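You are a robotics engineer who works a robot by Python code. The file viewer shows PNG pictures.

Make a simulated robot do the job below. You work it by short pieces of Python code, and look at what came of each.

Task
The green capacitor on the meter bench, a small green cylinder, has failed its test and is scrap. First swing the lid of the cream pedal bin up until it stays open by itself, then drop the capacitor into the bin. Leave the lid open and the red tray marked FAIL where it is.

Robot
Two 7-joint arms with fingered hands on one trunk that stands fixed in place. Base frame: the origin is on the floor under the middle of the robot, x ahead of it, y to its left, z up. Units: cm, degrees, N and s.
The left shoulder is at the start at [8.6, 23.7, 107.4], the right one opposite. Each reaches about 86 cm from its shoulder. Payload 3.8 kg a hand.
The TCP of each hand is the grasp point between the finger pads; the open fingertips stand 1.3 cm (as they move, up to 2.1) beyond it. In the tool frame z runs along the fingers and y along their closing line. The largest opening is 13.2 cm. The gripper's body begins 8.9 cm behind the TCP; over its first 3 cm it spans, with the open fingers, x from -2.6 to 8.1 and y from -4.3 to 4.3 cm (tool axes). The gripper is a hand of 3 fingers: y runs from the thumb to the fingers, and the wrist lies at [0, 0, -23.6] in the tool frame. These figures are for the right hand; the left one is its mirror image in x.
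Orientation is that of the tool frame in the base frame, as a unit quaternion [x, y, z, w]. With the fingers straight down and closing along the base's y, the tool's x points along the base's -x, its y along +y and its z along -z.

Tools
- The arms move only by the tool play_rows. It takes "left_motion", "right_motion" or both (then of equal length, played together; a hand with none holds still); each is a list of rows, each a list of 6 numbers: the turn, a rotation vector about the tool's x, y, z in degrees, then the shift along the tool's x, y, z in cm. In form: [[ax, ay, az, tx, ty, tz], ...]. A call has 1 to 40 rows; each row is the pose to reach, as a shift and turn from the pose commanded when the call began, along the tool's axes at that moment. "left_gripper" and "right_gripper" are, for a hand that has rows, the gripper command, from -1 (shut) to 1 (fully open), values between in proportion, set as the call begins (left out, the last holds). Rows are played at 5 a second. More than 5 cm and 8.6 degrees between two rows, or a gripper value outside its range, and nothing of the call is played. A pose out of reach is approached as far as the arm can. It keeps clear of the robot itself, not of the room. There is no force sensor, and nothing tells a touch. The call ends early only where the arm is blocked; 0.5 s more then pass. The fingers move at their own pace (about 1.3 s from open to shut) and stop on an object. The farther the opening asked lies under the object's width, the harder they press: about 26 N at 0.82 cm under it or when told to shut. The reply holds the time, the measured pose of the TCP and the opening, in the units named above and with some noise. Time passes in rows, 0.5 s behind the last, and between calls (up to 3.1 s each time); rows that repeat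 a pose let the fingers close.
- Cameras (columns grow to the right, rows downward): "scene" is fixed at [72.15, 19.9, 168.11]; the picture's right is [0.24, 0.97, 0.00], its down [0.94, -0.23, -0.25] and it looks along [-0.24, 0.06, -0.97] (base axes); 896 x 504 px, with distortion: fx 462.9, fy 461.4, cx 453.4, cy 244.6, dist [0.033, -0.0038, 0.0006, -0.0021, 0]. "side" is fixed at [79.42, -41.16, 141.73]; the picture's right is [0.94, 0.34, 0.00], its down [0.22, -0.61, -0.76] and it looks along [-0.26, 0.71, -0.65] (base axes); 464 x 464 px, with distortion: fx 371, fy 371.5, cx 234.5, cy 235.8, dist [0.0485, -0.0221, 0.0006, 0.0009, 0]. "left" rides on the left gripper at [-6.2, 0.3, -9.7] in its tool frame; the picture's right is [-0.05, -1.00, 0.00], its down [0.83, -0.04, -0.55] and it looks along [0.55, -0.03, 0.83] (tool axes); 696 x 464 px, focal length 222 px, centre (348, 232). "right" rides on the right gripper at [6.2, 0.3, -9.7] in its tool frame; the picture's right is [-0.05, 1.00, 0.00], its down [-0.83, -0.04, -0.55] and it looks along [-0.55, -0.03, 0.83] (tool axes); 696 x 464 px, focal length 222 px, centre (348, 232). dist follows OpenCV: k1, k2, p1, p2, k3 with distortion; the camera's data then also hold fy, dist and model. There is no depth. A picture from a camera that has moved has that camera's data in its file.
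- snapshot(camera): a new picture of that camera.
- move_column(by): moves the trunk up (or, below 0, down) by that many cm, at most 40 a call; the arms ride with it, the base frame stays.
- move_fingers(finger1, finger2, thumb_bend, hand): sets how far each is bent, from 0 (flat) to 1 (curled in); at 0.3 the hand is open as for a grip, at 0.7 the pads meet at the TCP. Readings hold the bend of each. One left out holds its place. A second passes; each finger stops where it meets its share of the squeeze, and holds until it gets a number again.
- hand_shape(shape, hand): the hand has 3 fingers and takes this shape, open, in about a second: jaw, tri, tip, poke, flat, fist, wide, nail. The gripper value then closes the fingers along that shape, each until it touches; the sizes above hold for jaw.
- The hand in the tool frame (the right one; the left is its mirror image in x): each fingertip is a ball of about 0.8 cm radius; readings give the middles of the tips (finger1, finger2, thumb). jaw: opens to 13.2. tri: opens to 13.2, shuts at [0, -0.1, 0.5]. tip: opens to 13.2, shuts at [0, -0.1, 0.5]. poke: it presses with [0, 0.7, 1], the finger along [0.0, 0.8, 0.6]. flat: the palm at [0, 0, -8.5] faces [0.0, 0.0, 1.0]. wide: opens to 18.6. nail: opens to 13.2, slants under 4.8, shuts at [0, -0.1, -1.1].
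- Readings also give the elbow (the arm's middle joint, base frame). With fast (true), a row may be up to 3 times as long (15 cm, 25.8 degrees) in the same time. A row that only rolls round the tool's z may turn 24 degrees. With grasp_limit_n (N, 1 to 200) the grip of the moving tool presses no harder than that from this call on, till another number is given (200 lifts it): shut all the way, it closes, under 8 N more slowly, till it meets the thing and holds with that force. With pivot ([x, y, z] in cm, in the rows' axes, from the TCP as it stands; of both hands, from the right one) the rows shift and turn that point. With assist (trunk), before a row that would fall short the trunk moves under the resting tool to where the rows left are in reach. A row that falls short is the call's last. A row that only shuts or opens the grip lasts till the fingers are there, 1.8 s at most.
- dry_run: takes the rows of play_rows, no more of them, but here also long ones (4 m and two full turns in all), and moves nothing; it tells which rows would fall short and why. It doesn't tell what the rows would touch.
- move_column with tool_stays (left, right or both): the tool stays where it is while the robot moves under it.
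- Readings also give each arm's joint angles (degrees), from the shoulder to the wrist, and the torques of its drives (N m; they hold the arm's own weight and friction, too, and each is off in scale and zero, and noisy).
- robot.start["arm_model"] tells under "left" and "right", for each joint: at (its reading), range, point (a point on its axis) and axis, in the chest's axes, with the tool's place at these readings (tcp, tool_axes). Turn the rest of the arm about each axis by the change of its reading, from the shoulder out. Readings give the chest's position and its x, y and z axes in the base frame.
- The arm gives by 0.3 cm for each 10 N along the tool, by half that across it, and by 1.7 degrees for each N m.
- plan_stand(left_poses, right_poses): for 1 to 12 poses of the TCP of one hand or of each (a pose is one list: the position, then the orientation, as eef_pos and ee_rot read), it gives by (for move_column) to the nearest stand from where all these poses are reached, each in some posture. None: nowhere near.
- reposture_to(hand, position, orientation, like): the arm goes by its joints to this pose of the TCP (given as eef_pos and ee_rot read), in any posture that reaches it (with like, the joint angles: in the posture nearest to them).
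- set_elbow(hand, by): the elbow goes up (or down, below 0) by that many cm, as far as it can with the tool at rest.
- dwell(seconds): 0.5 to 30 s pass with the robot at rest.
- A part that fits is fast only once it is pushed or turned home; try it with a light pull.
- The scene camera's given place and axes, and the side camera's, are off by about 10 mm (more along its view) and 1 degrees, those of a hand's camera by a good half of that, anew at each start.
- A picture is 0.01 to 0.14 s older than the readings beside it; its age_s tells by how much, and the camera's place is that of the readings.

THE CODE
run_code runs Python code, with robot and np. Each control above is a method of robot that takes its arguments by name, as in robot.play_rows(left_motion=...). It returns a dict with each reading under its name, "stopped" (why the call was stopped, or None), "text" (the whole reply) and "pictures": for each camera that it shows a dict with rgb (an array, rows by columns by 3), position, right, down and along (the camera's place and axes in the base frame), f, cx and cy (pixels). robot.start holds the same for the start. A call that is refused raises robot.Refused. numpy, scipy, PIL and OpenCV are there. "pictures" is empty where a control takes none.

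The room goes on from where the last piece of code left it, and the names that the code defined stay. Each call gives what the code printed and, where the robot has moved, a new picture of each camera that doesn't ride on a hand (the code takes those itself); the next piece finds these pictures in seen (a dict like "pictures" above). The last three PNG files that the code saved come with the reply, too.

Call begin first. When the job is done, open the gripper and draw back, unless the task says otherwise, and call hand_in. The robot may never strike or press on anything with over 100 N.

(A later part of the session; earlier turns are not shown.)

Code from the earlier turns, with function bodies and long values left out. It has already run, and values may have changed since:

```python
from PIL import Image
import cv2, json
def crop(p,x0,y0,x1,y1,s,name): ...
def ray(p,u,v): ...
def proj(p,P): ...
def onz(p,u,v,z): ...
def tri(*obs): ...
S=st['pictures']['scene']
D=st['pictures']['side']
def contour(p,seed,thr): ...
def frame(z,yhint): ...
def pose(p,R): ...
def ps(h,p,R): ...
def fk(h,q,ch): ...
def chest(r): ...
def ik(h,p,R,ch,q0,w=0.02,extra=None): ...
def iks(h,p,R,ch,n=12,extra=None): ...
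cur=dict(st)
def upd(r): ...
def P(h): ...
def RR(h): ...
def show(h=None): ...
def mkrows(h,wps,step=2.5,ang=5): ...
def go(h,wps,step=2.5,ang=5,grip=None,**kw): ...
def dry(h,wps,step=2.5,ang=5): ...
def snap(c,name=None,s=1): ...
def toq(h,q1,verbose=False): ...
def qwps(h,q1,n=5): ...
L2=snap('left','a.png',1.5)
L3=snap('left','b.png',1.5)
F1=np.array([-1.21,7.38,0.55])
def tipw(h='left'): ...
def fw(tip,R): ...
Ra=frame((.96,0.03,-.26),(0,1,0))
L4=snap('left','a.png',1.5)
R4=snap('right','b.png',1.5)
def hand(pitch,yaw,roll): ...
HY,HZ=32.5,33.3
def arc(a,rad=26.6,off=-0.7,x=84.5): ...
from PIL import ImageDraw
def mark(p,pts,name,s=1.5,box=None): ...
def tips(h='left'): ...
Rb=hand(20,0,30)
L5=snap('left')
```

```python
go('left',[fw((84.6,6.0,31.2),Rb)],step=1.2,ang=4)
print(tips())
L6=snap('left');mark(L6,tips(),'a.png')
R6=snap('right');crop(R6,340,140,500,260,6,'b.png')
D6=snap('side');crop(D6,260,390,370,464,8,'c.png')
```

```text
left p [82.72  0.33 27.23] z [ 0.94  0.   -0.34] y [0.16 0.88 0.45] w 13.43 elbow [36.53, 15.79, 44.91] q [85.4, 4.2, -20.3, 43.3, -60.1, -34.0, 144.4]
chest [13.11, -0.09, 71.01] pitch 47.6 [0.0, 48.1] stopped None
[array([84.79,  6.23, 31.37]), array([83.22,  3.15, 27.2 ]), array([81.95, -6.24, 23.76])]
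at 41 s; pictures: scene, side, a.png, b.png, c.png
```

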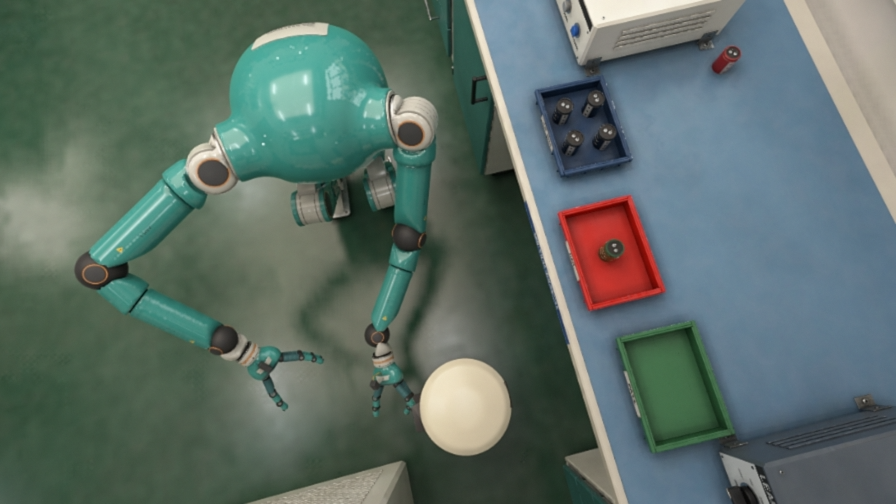

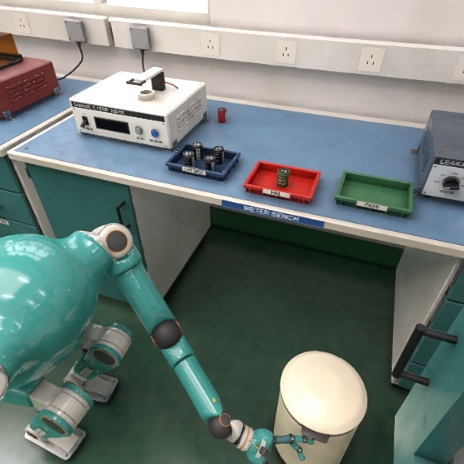

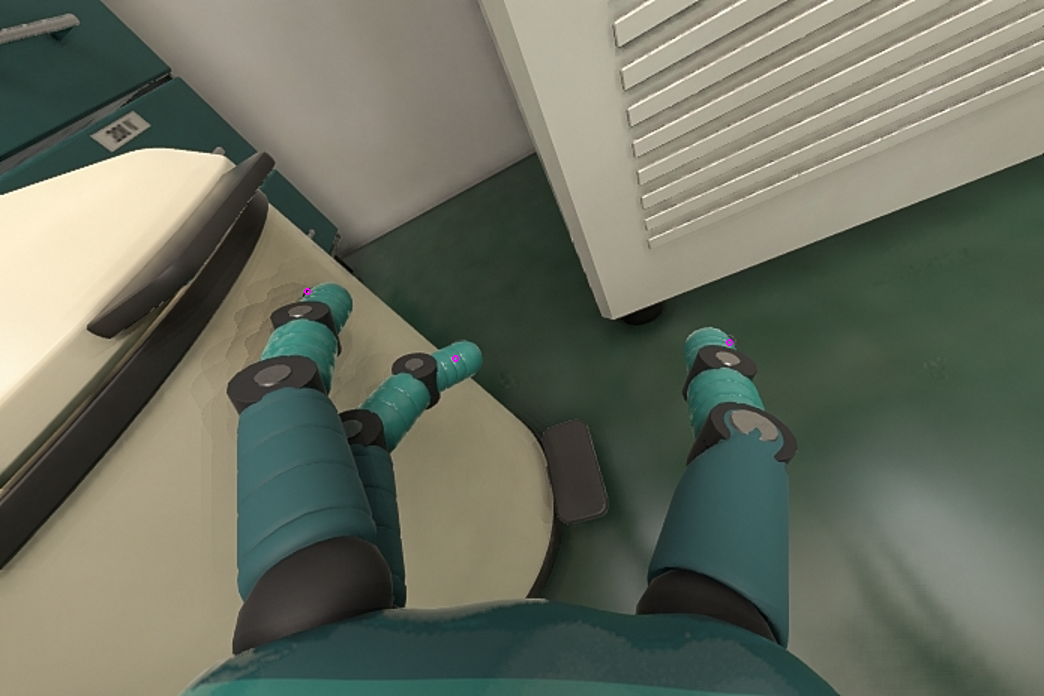

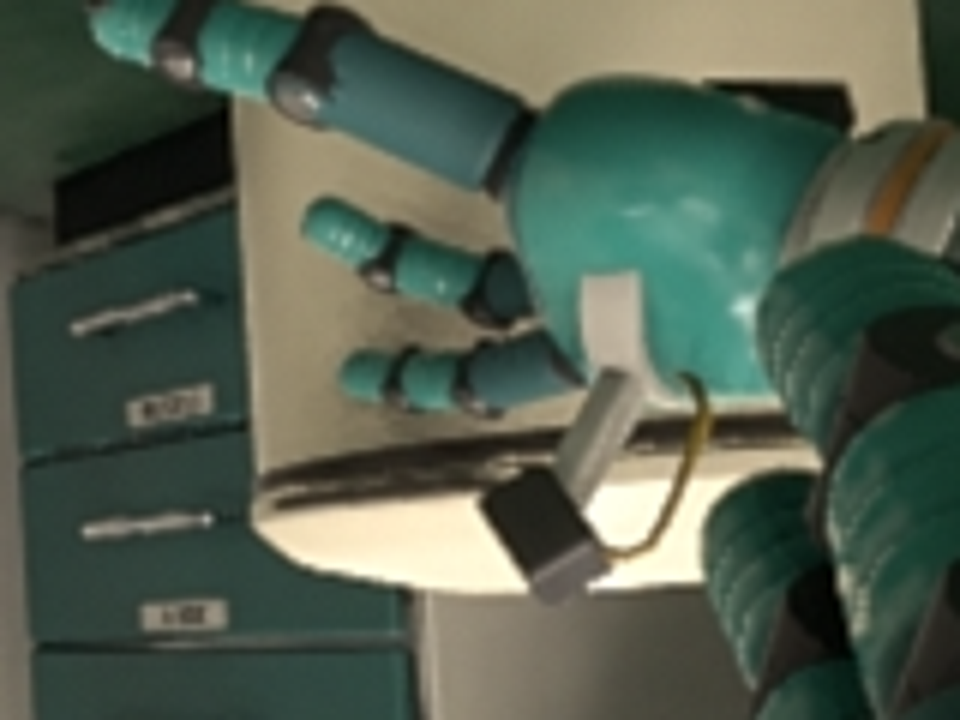

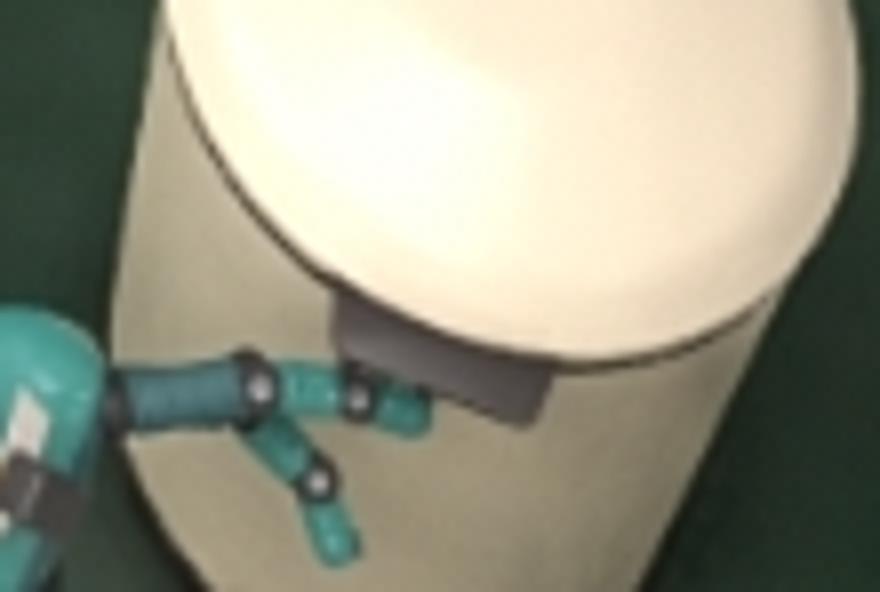

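```python
go('left',[fw((84.7,6.3,33),Rb)]+[fw(arc(a,26.1,x=84.7),Rb) for a in (3,6,9,12,15)],step=0.9,ang=4)
print(tips())
def looks():
    L=snap('left');mark(L,tips(),'a.png')
    R=snap('right');Image.fromarray(R['rgb'][::-1,::-1]).resize((1044,696),Image.BICUBIC).save('b.png')
    Dd=snap('side');crop(Dd,230,250,400,464,4.5,'c.png')
    return L,R,Dd
L7,R7,D7=looks()
```

```text
left p [82.44  1.28 35.06] z [ 0.94  0.   -0.34] y [0.16 0.88 0.45] w 13.33 elbow [35.57, 18.14, 43.35] q [81.4, 7.2, -18.7, 66.0, -40.5, -43.4, 119.5]
chest [13.12, -0.09, 70.97] pitch 47.6 [0.0, 48.1] stopped None
[array([84.56,  7.17, 39.13]), array([82.94,  4.1 , 35.02]), array([81.67, -5.3 , 31.61])]
at 44 s; pictures: scene, side, a.png, b.png, c.png
```

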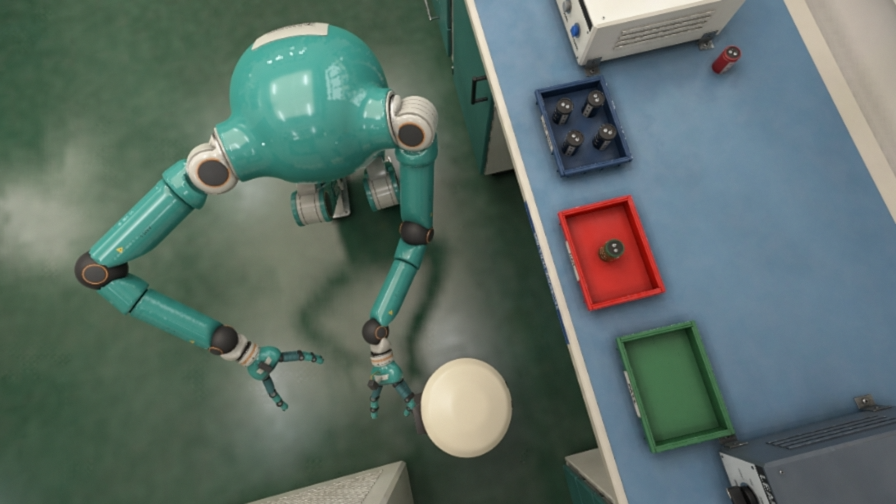

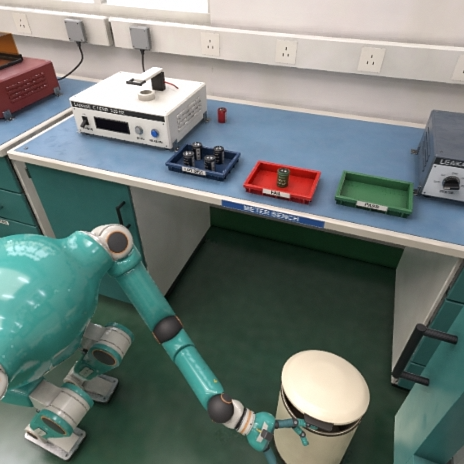

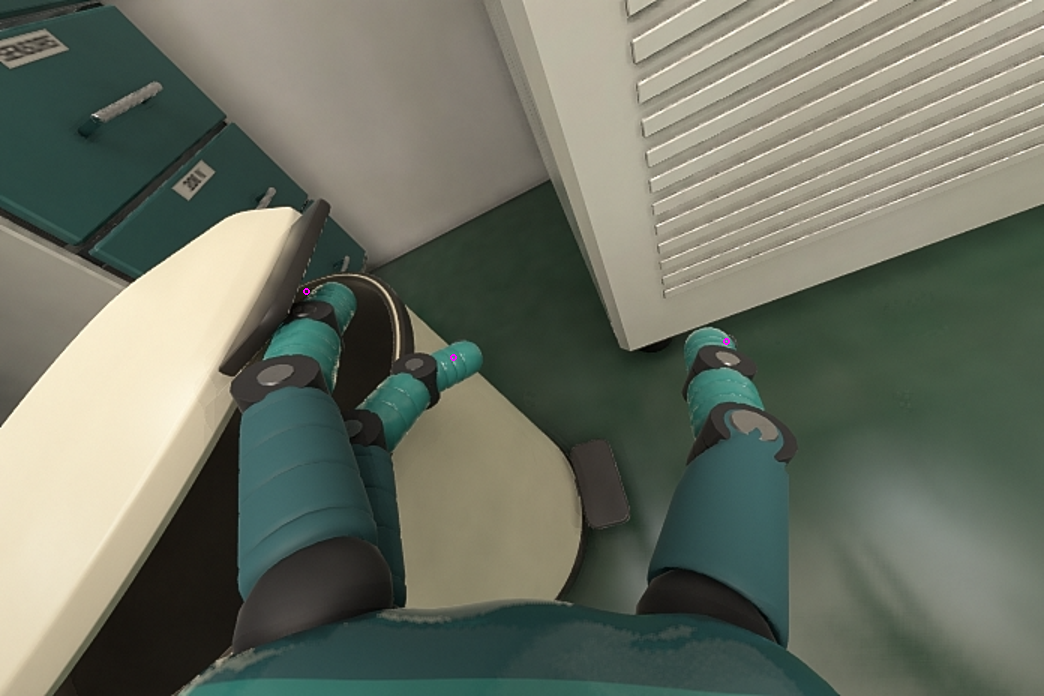

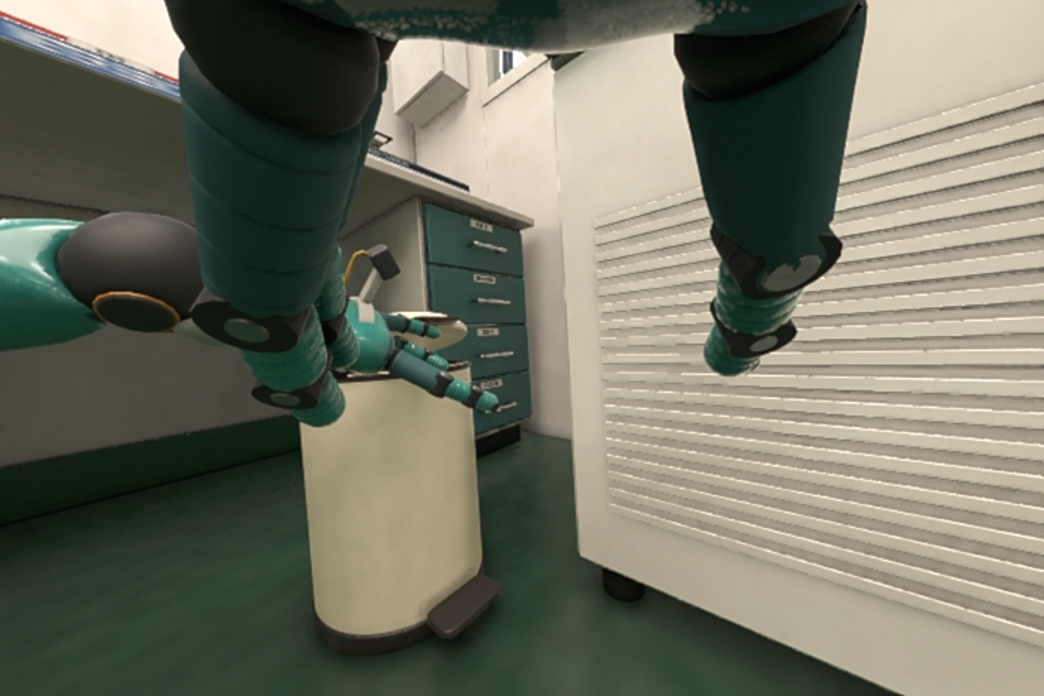

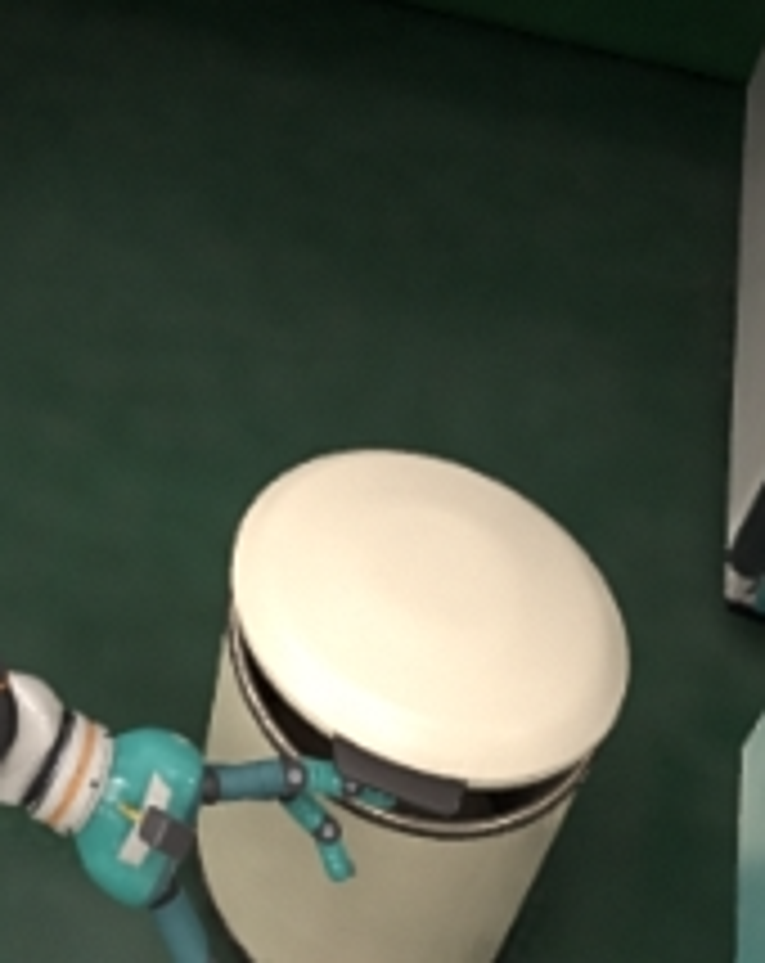

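```python
go('left',[fw(arc(a,25.6,x=84.9),Rb) for a in np.arange(18,51,4)],step=1.2,ang=4)
print(tips())
L8,R8,D8=looks()
```

```text
left p [82.98  9.46 48.39] z [ 0.94  0.   -0.34] y [0.16 0.88 0.45] w 13.26 elbow [37.52, 24.49, 44.38] q [82.2, 18.9, -13.6, 91.0, -16.3, -59.9, 97.7]
chest [13.11, -0.09, 71.0] pitch 47.6 [0.0, 48.1] stopped None
[array([85.01, 15.21, 52.39]), array([83.48, 12.28, 48.36]), array([82.21,  2.89, 44.92])]
at 48 s; pictures: scene, side, a.png, b.png, c.png
```

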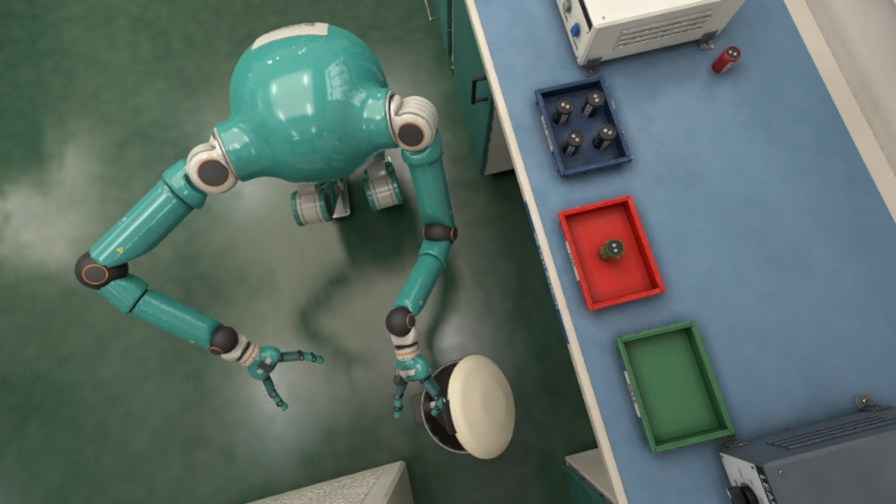

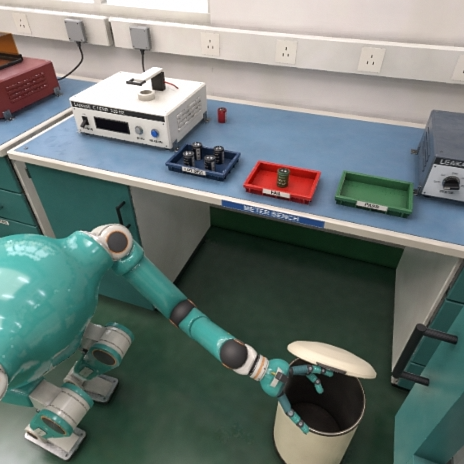

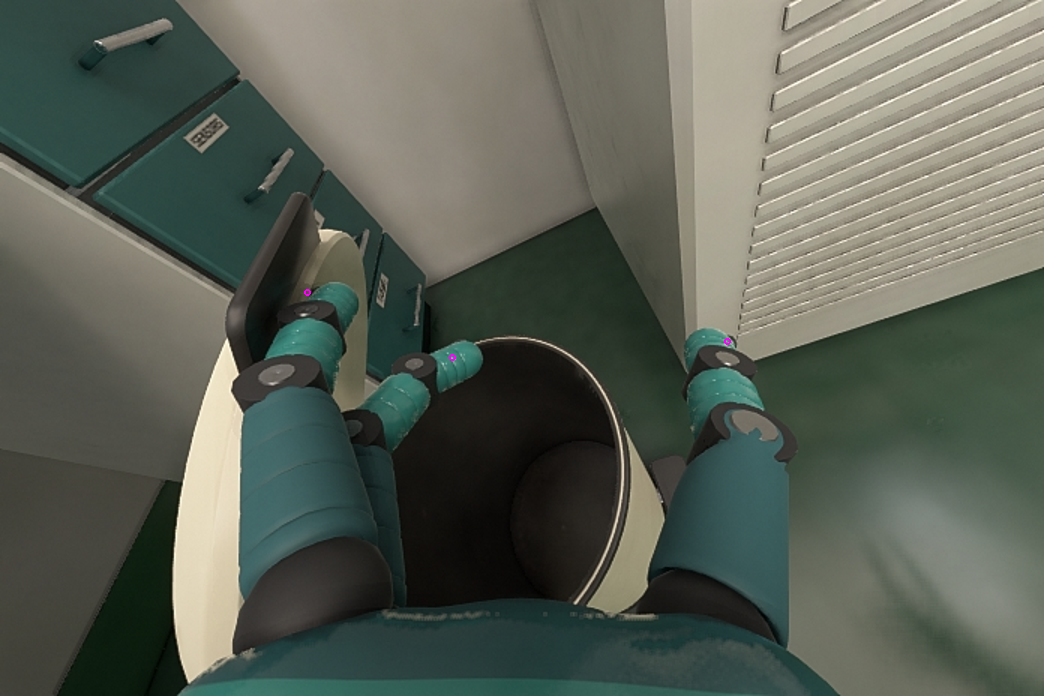

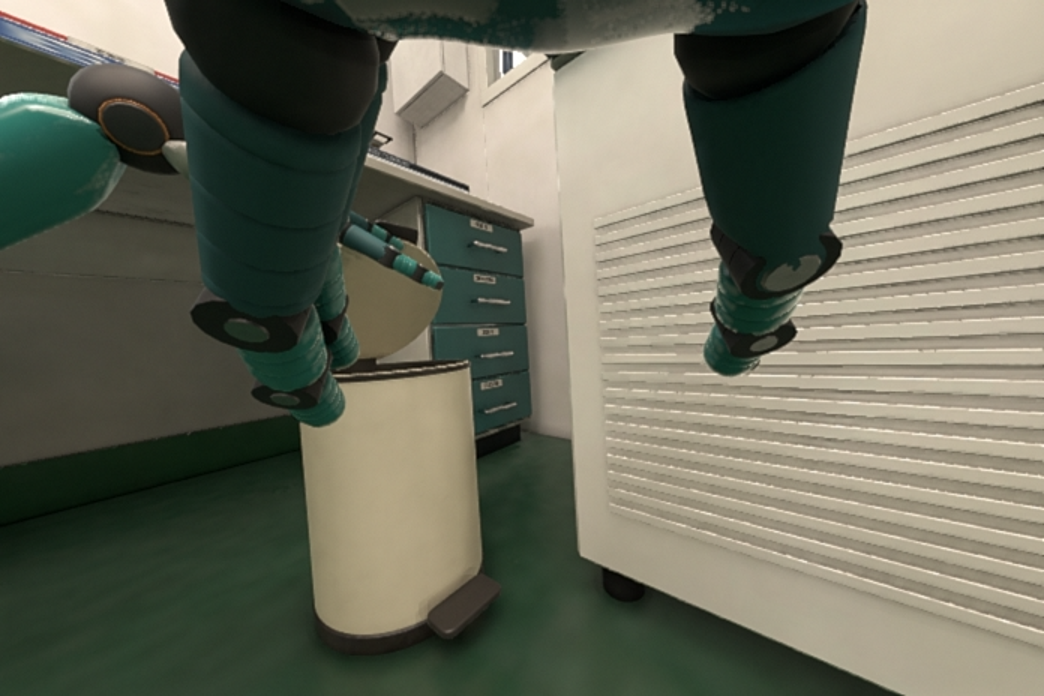

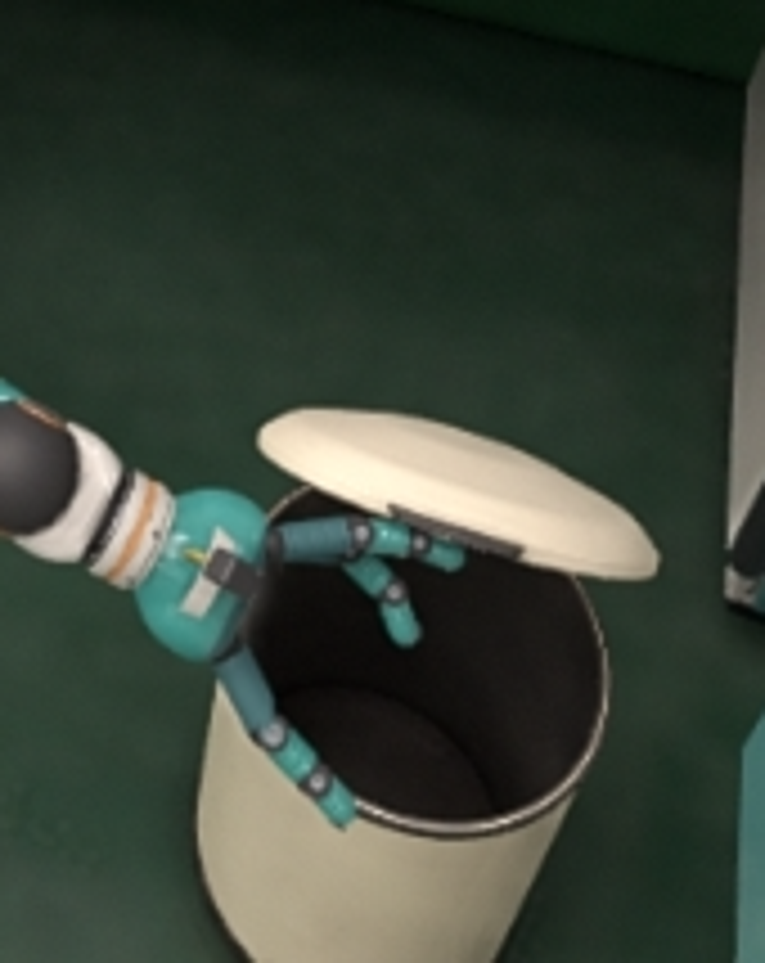

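```python
print('cabinet corner',onz(D,156,308,0), onz(S,486,176,0))
wp=[fw(arc(a,25.6,x=84.9),hand(20-5*(a-50)/32,10*(a-50)/32,30-20*(a-50)/32)) for a in np.arange(54,83,4)]
dry('left',wp,step=1.2)
go('left',wp,step=1.2,ang=4)
print(tips())
L9,R9,D9=looks()
```

```text
cabinet corner [ 6.12 50.93  0.  ] [ 6.71 48.92 -0.  ]
every row is in reach
left fingertips at the last pose, as now bent (base frame): [[84.9, 28.2, 58.5], [84.6, 24.0, 55.3], [86.0, 14.0, 54.4]]
left p [84.7  21.34 55.99] z [ 0.95  0.16 -0.26] y [-0.11  0.97  0.2 ] w 13.36 elbow [39.21, 26.03, 45.6] q [83.5, 21.5, -0.1, 95.4, -16.8, -61.9, 106.6]
chest [13.08, 0.03, 71.2] pitch 47.6 [0.0, 48.1] stopped None
[array([84.75, 28.33, 58.43]), array([84.53, 24.09, 55.21]), array([85.99, 14.14, 54.44])]
at 51 s; pictures: scene, side, a.png, b.png, c.png
```

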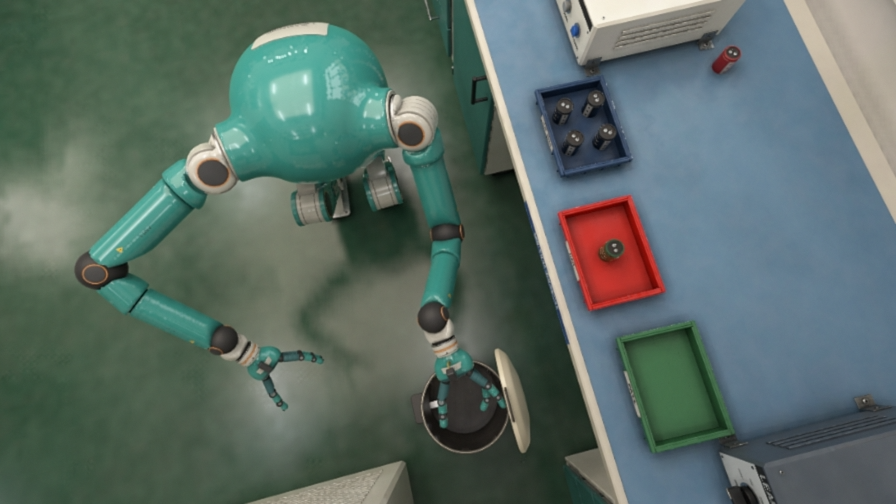

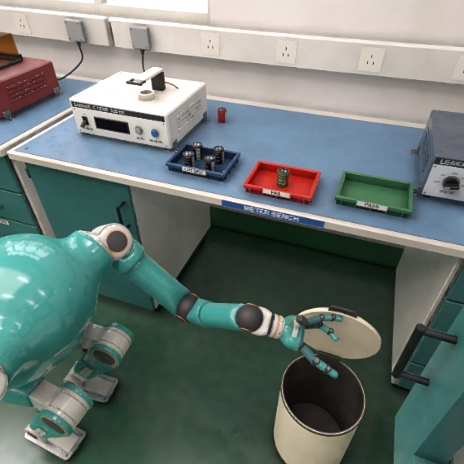

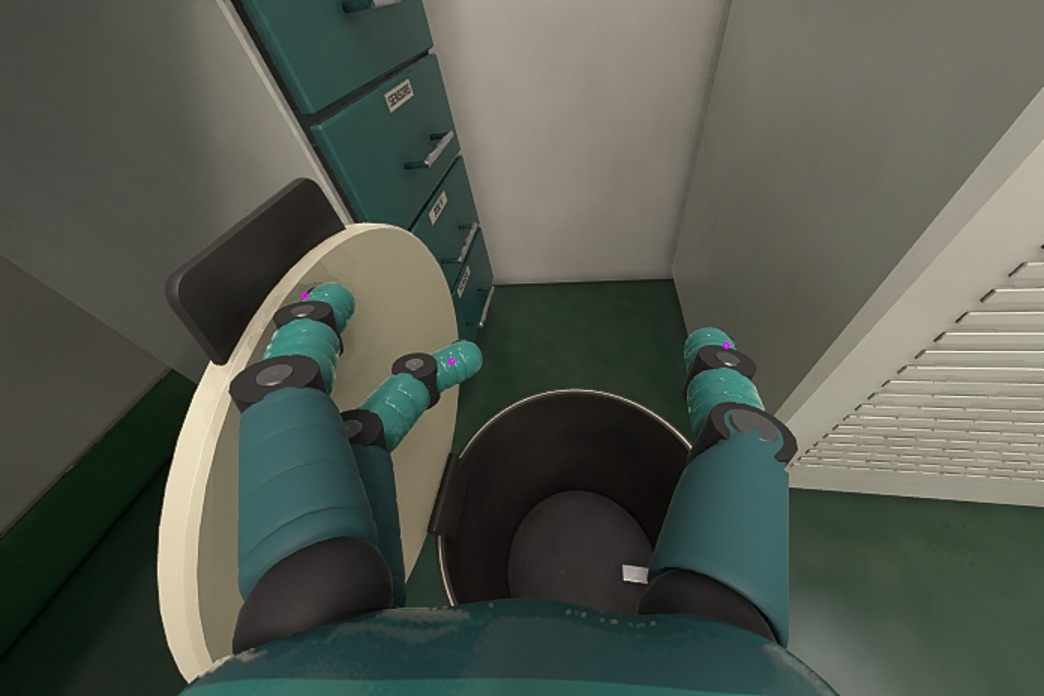

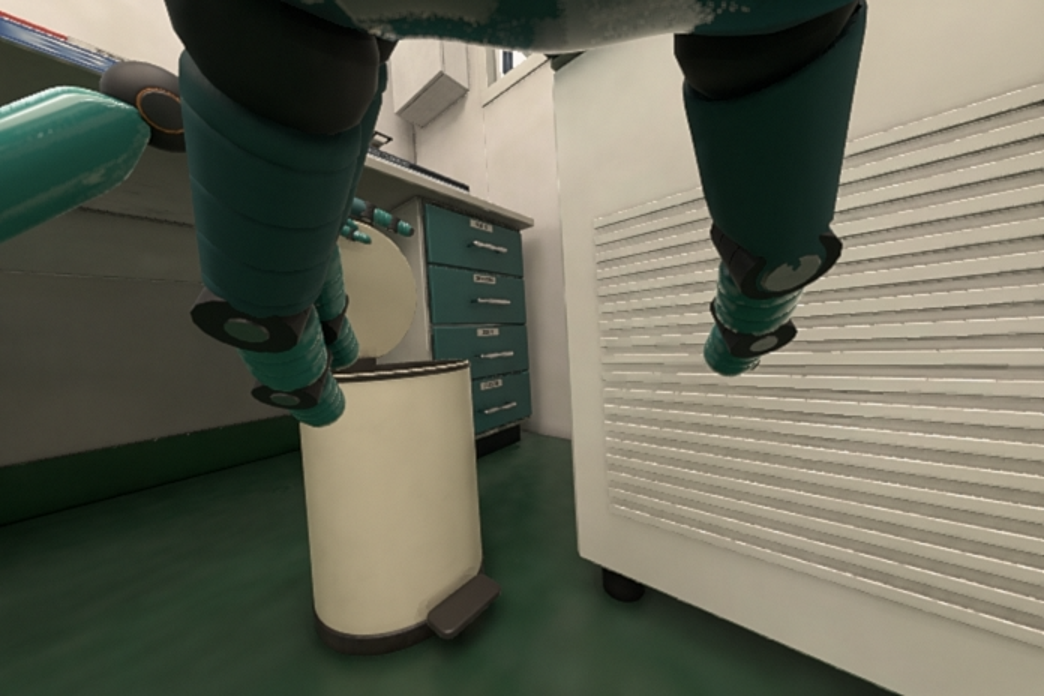

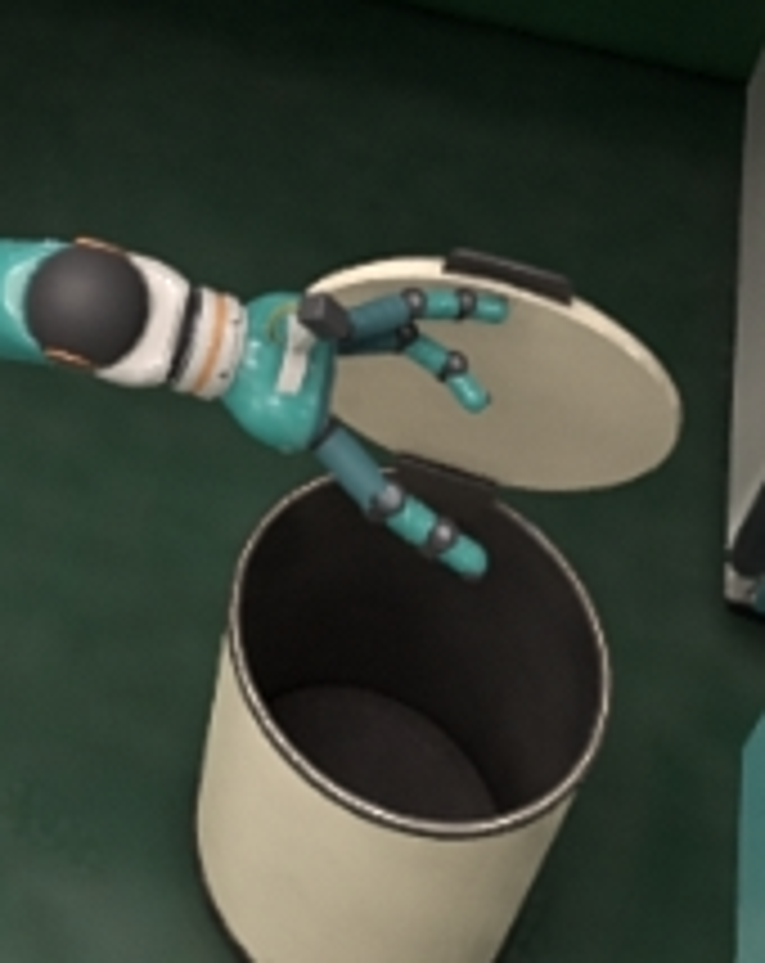

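```python
Rc=hand(15,10,10)
go('left',[fw(arc(a,25.8,x=84.9),Rc) for a in (85,88,91,93)],step=0.6,ang=4)
upd(robot.dwell(seconds=1.5))
print(tips())
L10,R10,D10=looks()
```

```text
left p [84.7  25.94 56.45] z [ 0.95  0.17 -0.26] y [-0.11  0.97  0.21] w 13.4 elbow [38.77, 28.91, 45.74] q [82.2, 25.8, 3.8, 96.2, -10.4, -60.9, 102.6]
chest [13.08, 0.03, 71.2] pitch 47.6 [0.0, 48.1] stopped None
[array([84.65, 33.01, 59.  ]), array([84.53, 28.68, 55.69]), array([85.96, 18.73, 54.85])]
at 55 s; pictures: scene, side, a.png, b.png, c.png
```

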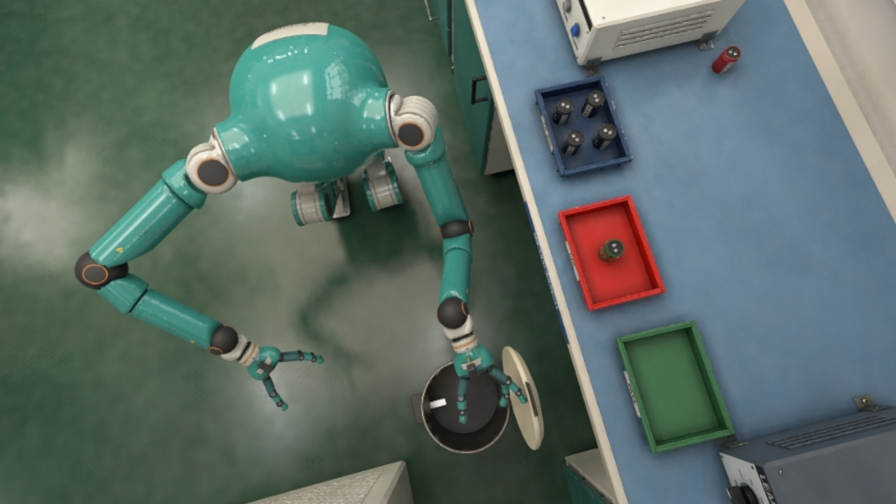

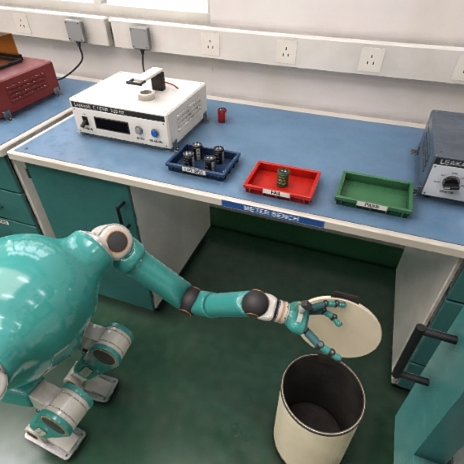

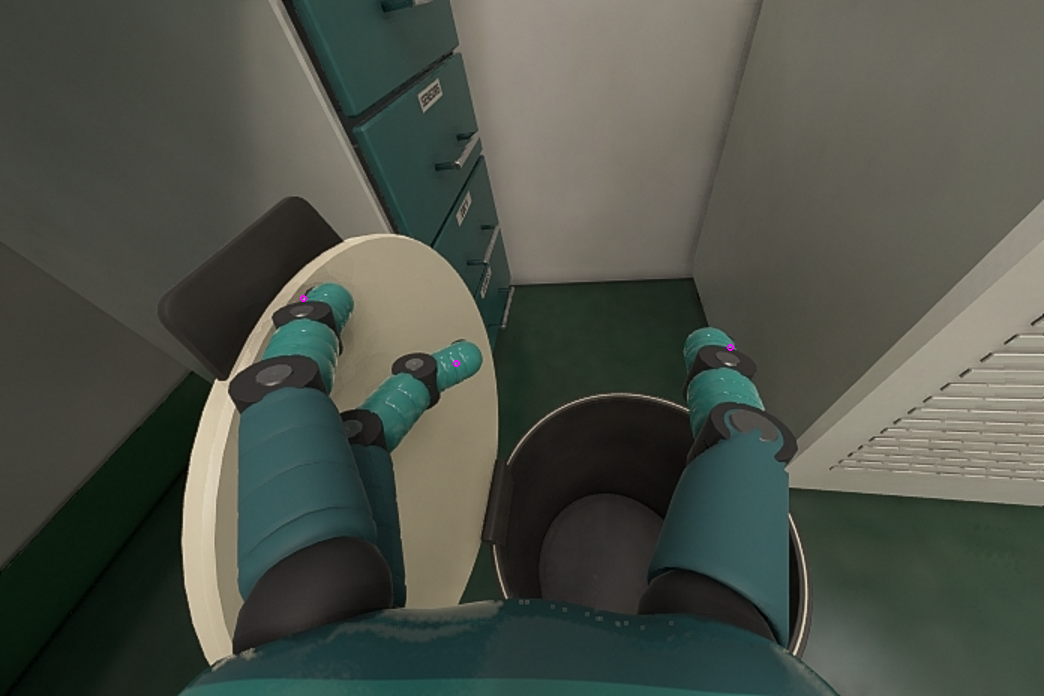

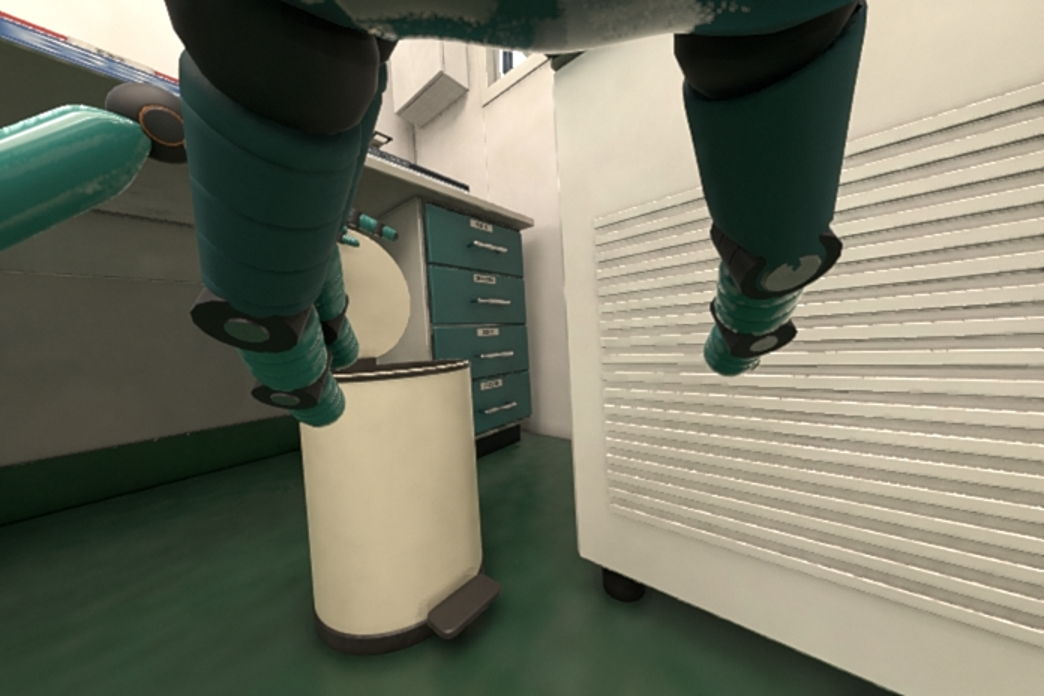

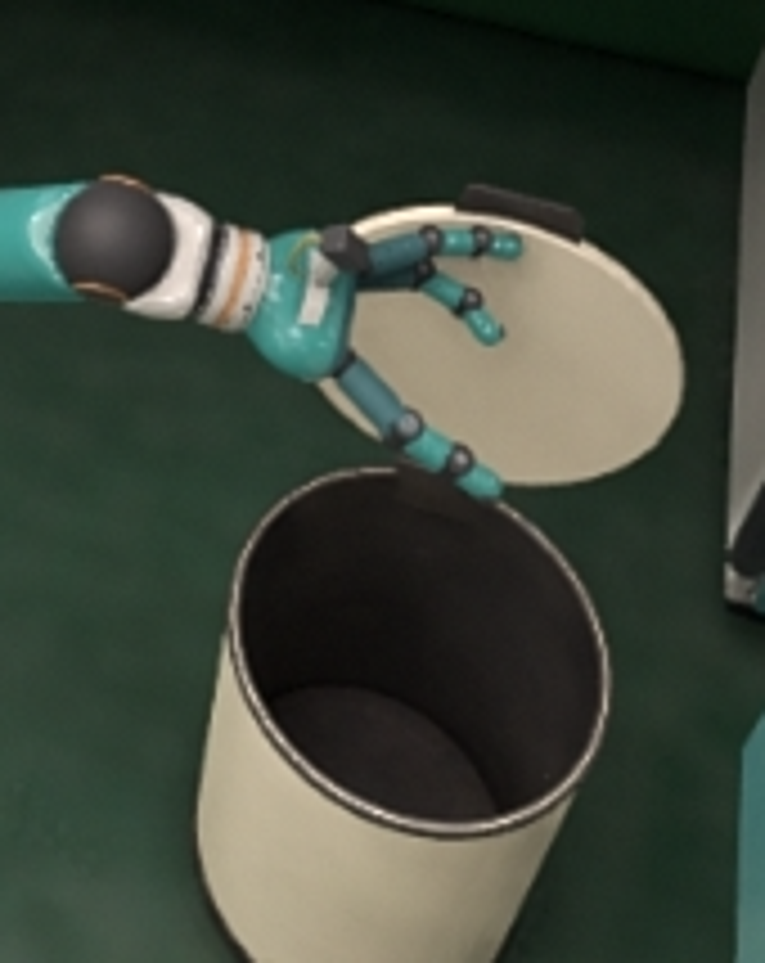

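```python
def binshift(A,B,box=(272,395,368,462)):
    f=lambda p:cv2.cvtColor(p['rgb'],cv2.COLOR_RGB2GRAY)[box[1]:box[3],box[0]:box[2]].astype(np.float32)
    W=np.eye(2,3,dtype=np.float32)
    cc,W=cv2.findTransformECC(f(A),f(B),W,cv2.MOTION_TRANSLATION)
    return W[:,2],cc
print(binshift(D9,D10))
for a in (96,99):
    go('left',[fw(arc(a,26.0,x=84.9),Rc)],step=0.5,ang=4)
    upd(robot.dwell(seconds=1))
    Dn=snap('side');s,cc=binshift(D10,Dn);print(a,tipw(),s,cc,cur['left_bend'])
    if np.linalg.norm(s)>.4: break
L11,R11,D11=looks()
```

```text
(array([-0.01, -0.03], dtype=float32), 0.9998037579315001)
left p [85.16 27.36 56.82] z [ 0.95  0.17 -0.26] y [-0.12  0.97  0.21] w 12.58 elbow [38.85, 29.88, 45.8] q [82.2, 27.6, 4.3, 95.7, -8.7, -60.5, 102.3]
chest [13.02, 0.04, 70.89] pitch 47.6 [0.0, 48.1] stopped None
96 [85.54 33.58 59.18] [-3.16 -3.43] 0.9965891228508608 [0.35, 0.6, 0.32]
at 57 s; pictures: scene, side, a.png, b.png, c.png
```

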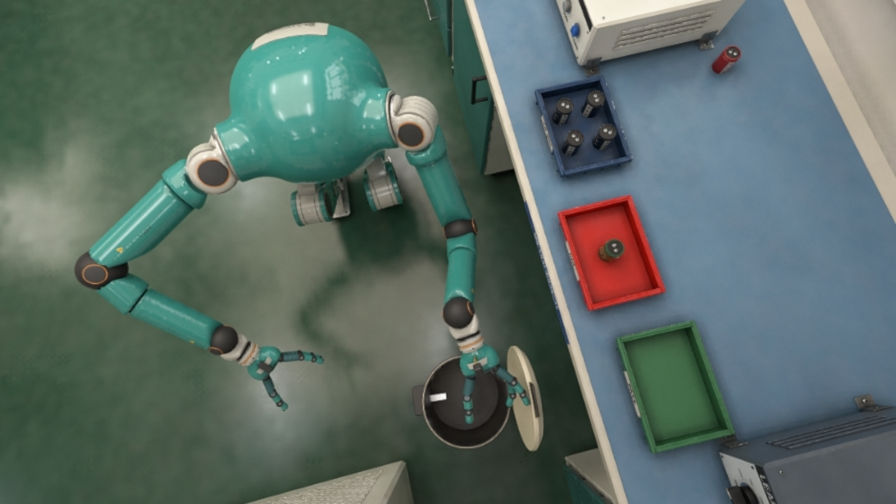

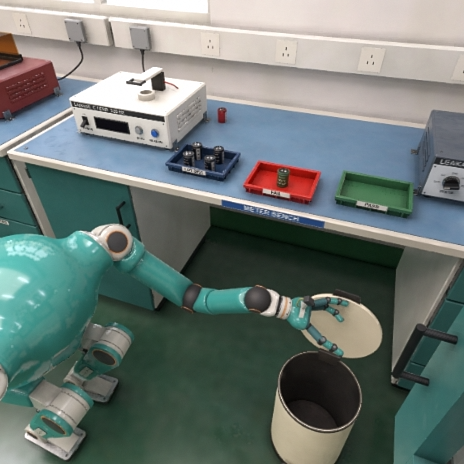

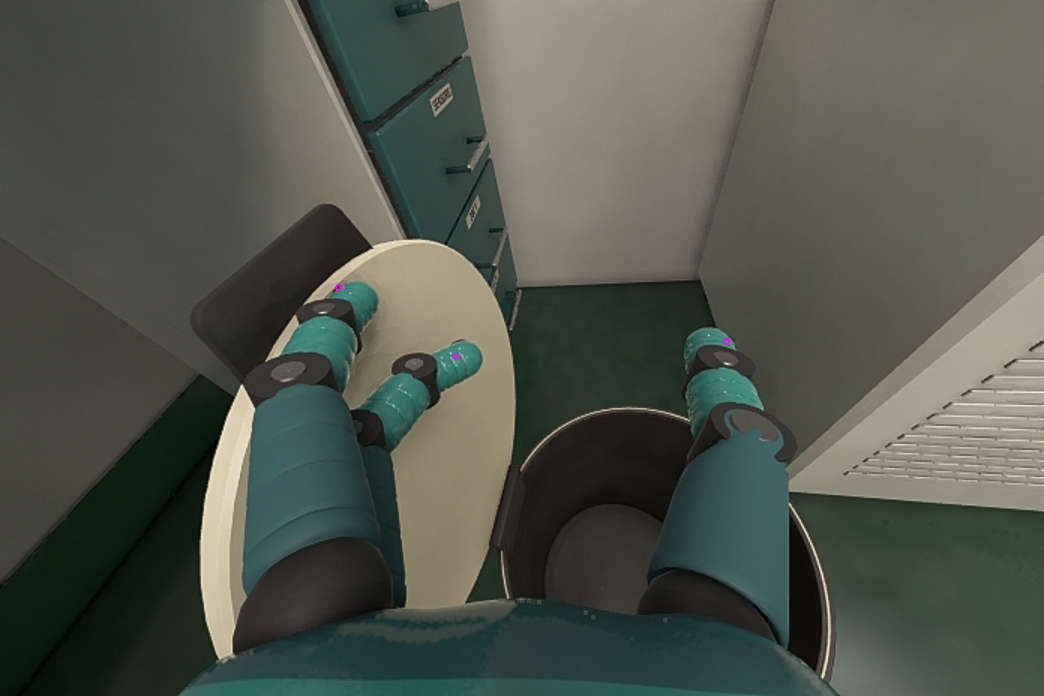

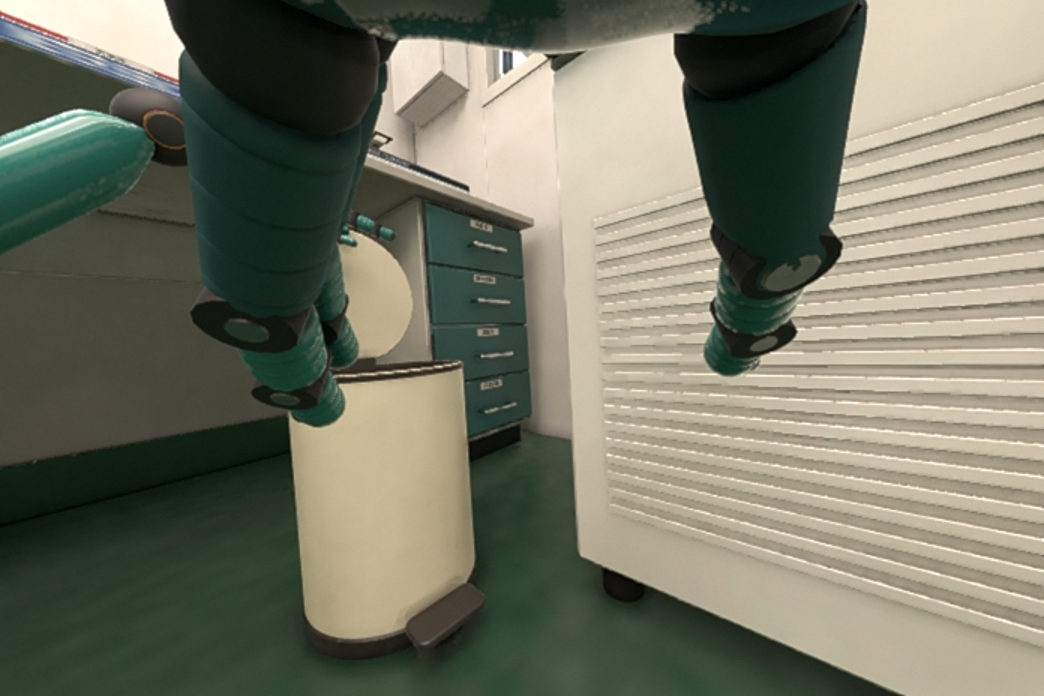

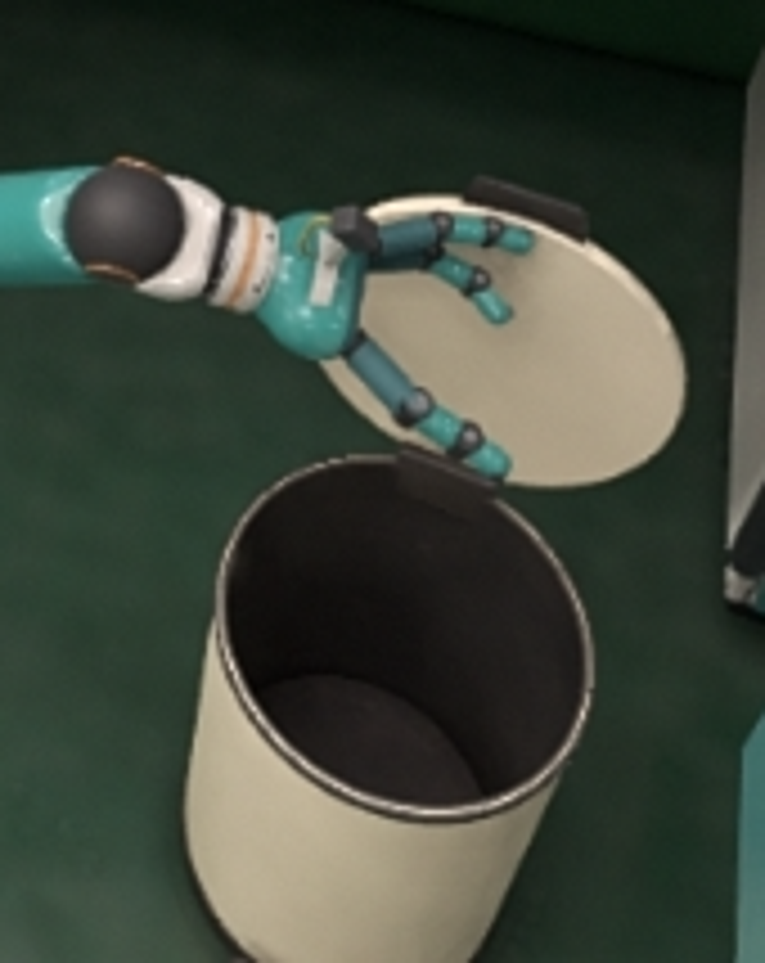

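```python
p=P('left')
go('left',[(p+np.array([0,-2.0,0]),None)],step=0.25)
go('left',[(p+np.array([0,-5.0,0]),None)],step=0.6)
upd(robot.dwell(seconds=2))
print(tips(),cur['left_bend'])
L12,R12,D12=looks();print(binshift(D10,D12))
```

```text
left p [85.01 25.55 56.84] z [ 0.95  0.17 -0.26] y [-0.12  0.97  0.21] w 13.4 elbow [38.87, 28.64, 45.85] q [83.0, 25.4, 3.3, 96.0, -11.4, -61.7, 103.1]
chest [13.03, 0.06, 70.89] pitch 47.6 [0.0, 48.1] stopped None
left p [85.18 22.35 56.83] z [ 0.95  0.17 -0.26] y [-0.12  0.97  0.21] w 13.41 elbow [39.61, 26.76, 46.0] q [84.8, 22.6, 0.7, 94.7, -15.5, -62.7, 105.4]
chest [13.06, 0.03, 70.97] pitch 47.5 [0.0, 48.1] stopped None
[array([85.1 , 29.45, 59.34]), array([84.99, 25.1 , 56.06]), array([86.51, 15.16, 55.21])] [0.3, 0.6, 0.31]
(array([-3.17, -3.42], dtype=float32), 0.9965780128393342)
at 63 s; pictures: scene, side, a.png, b.png, c.png
```

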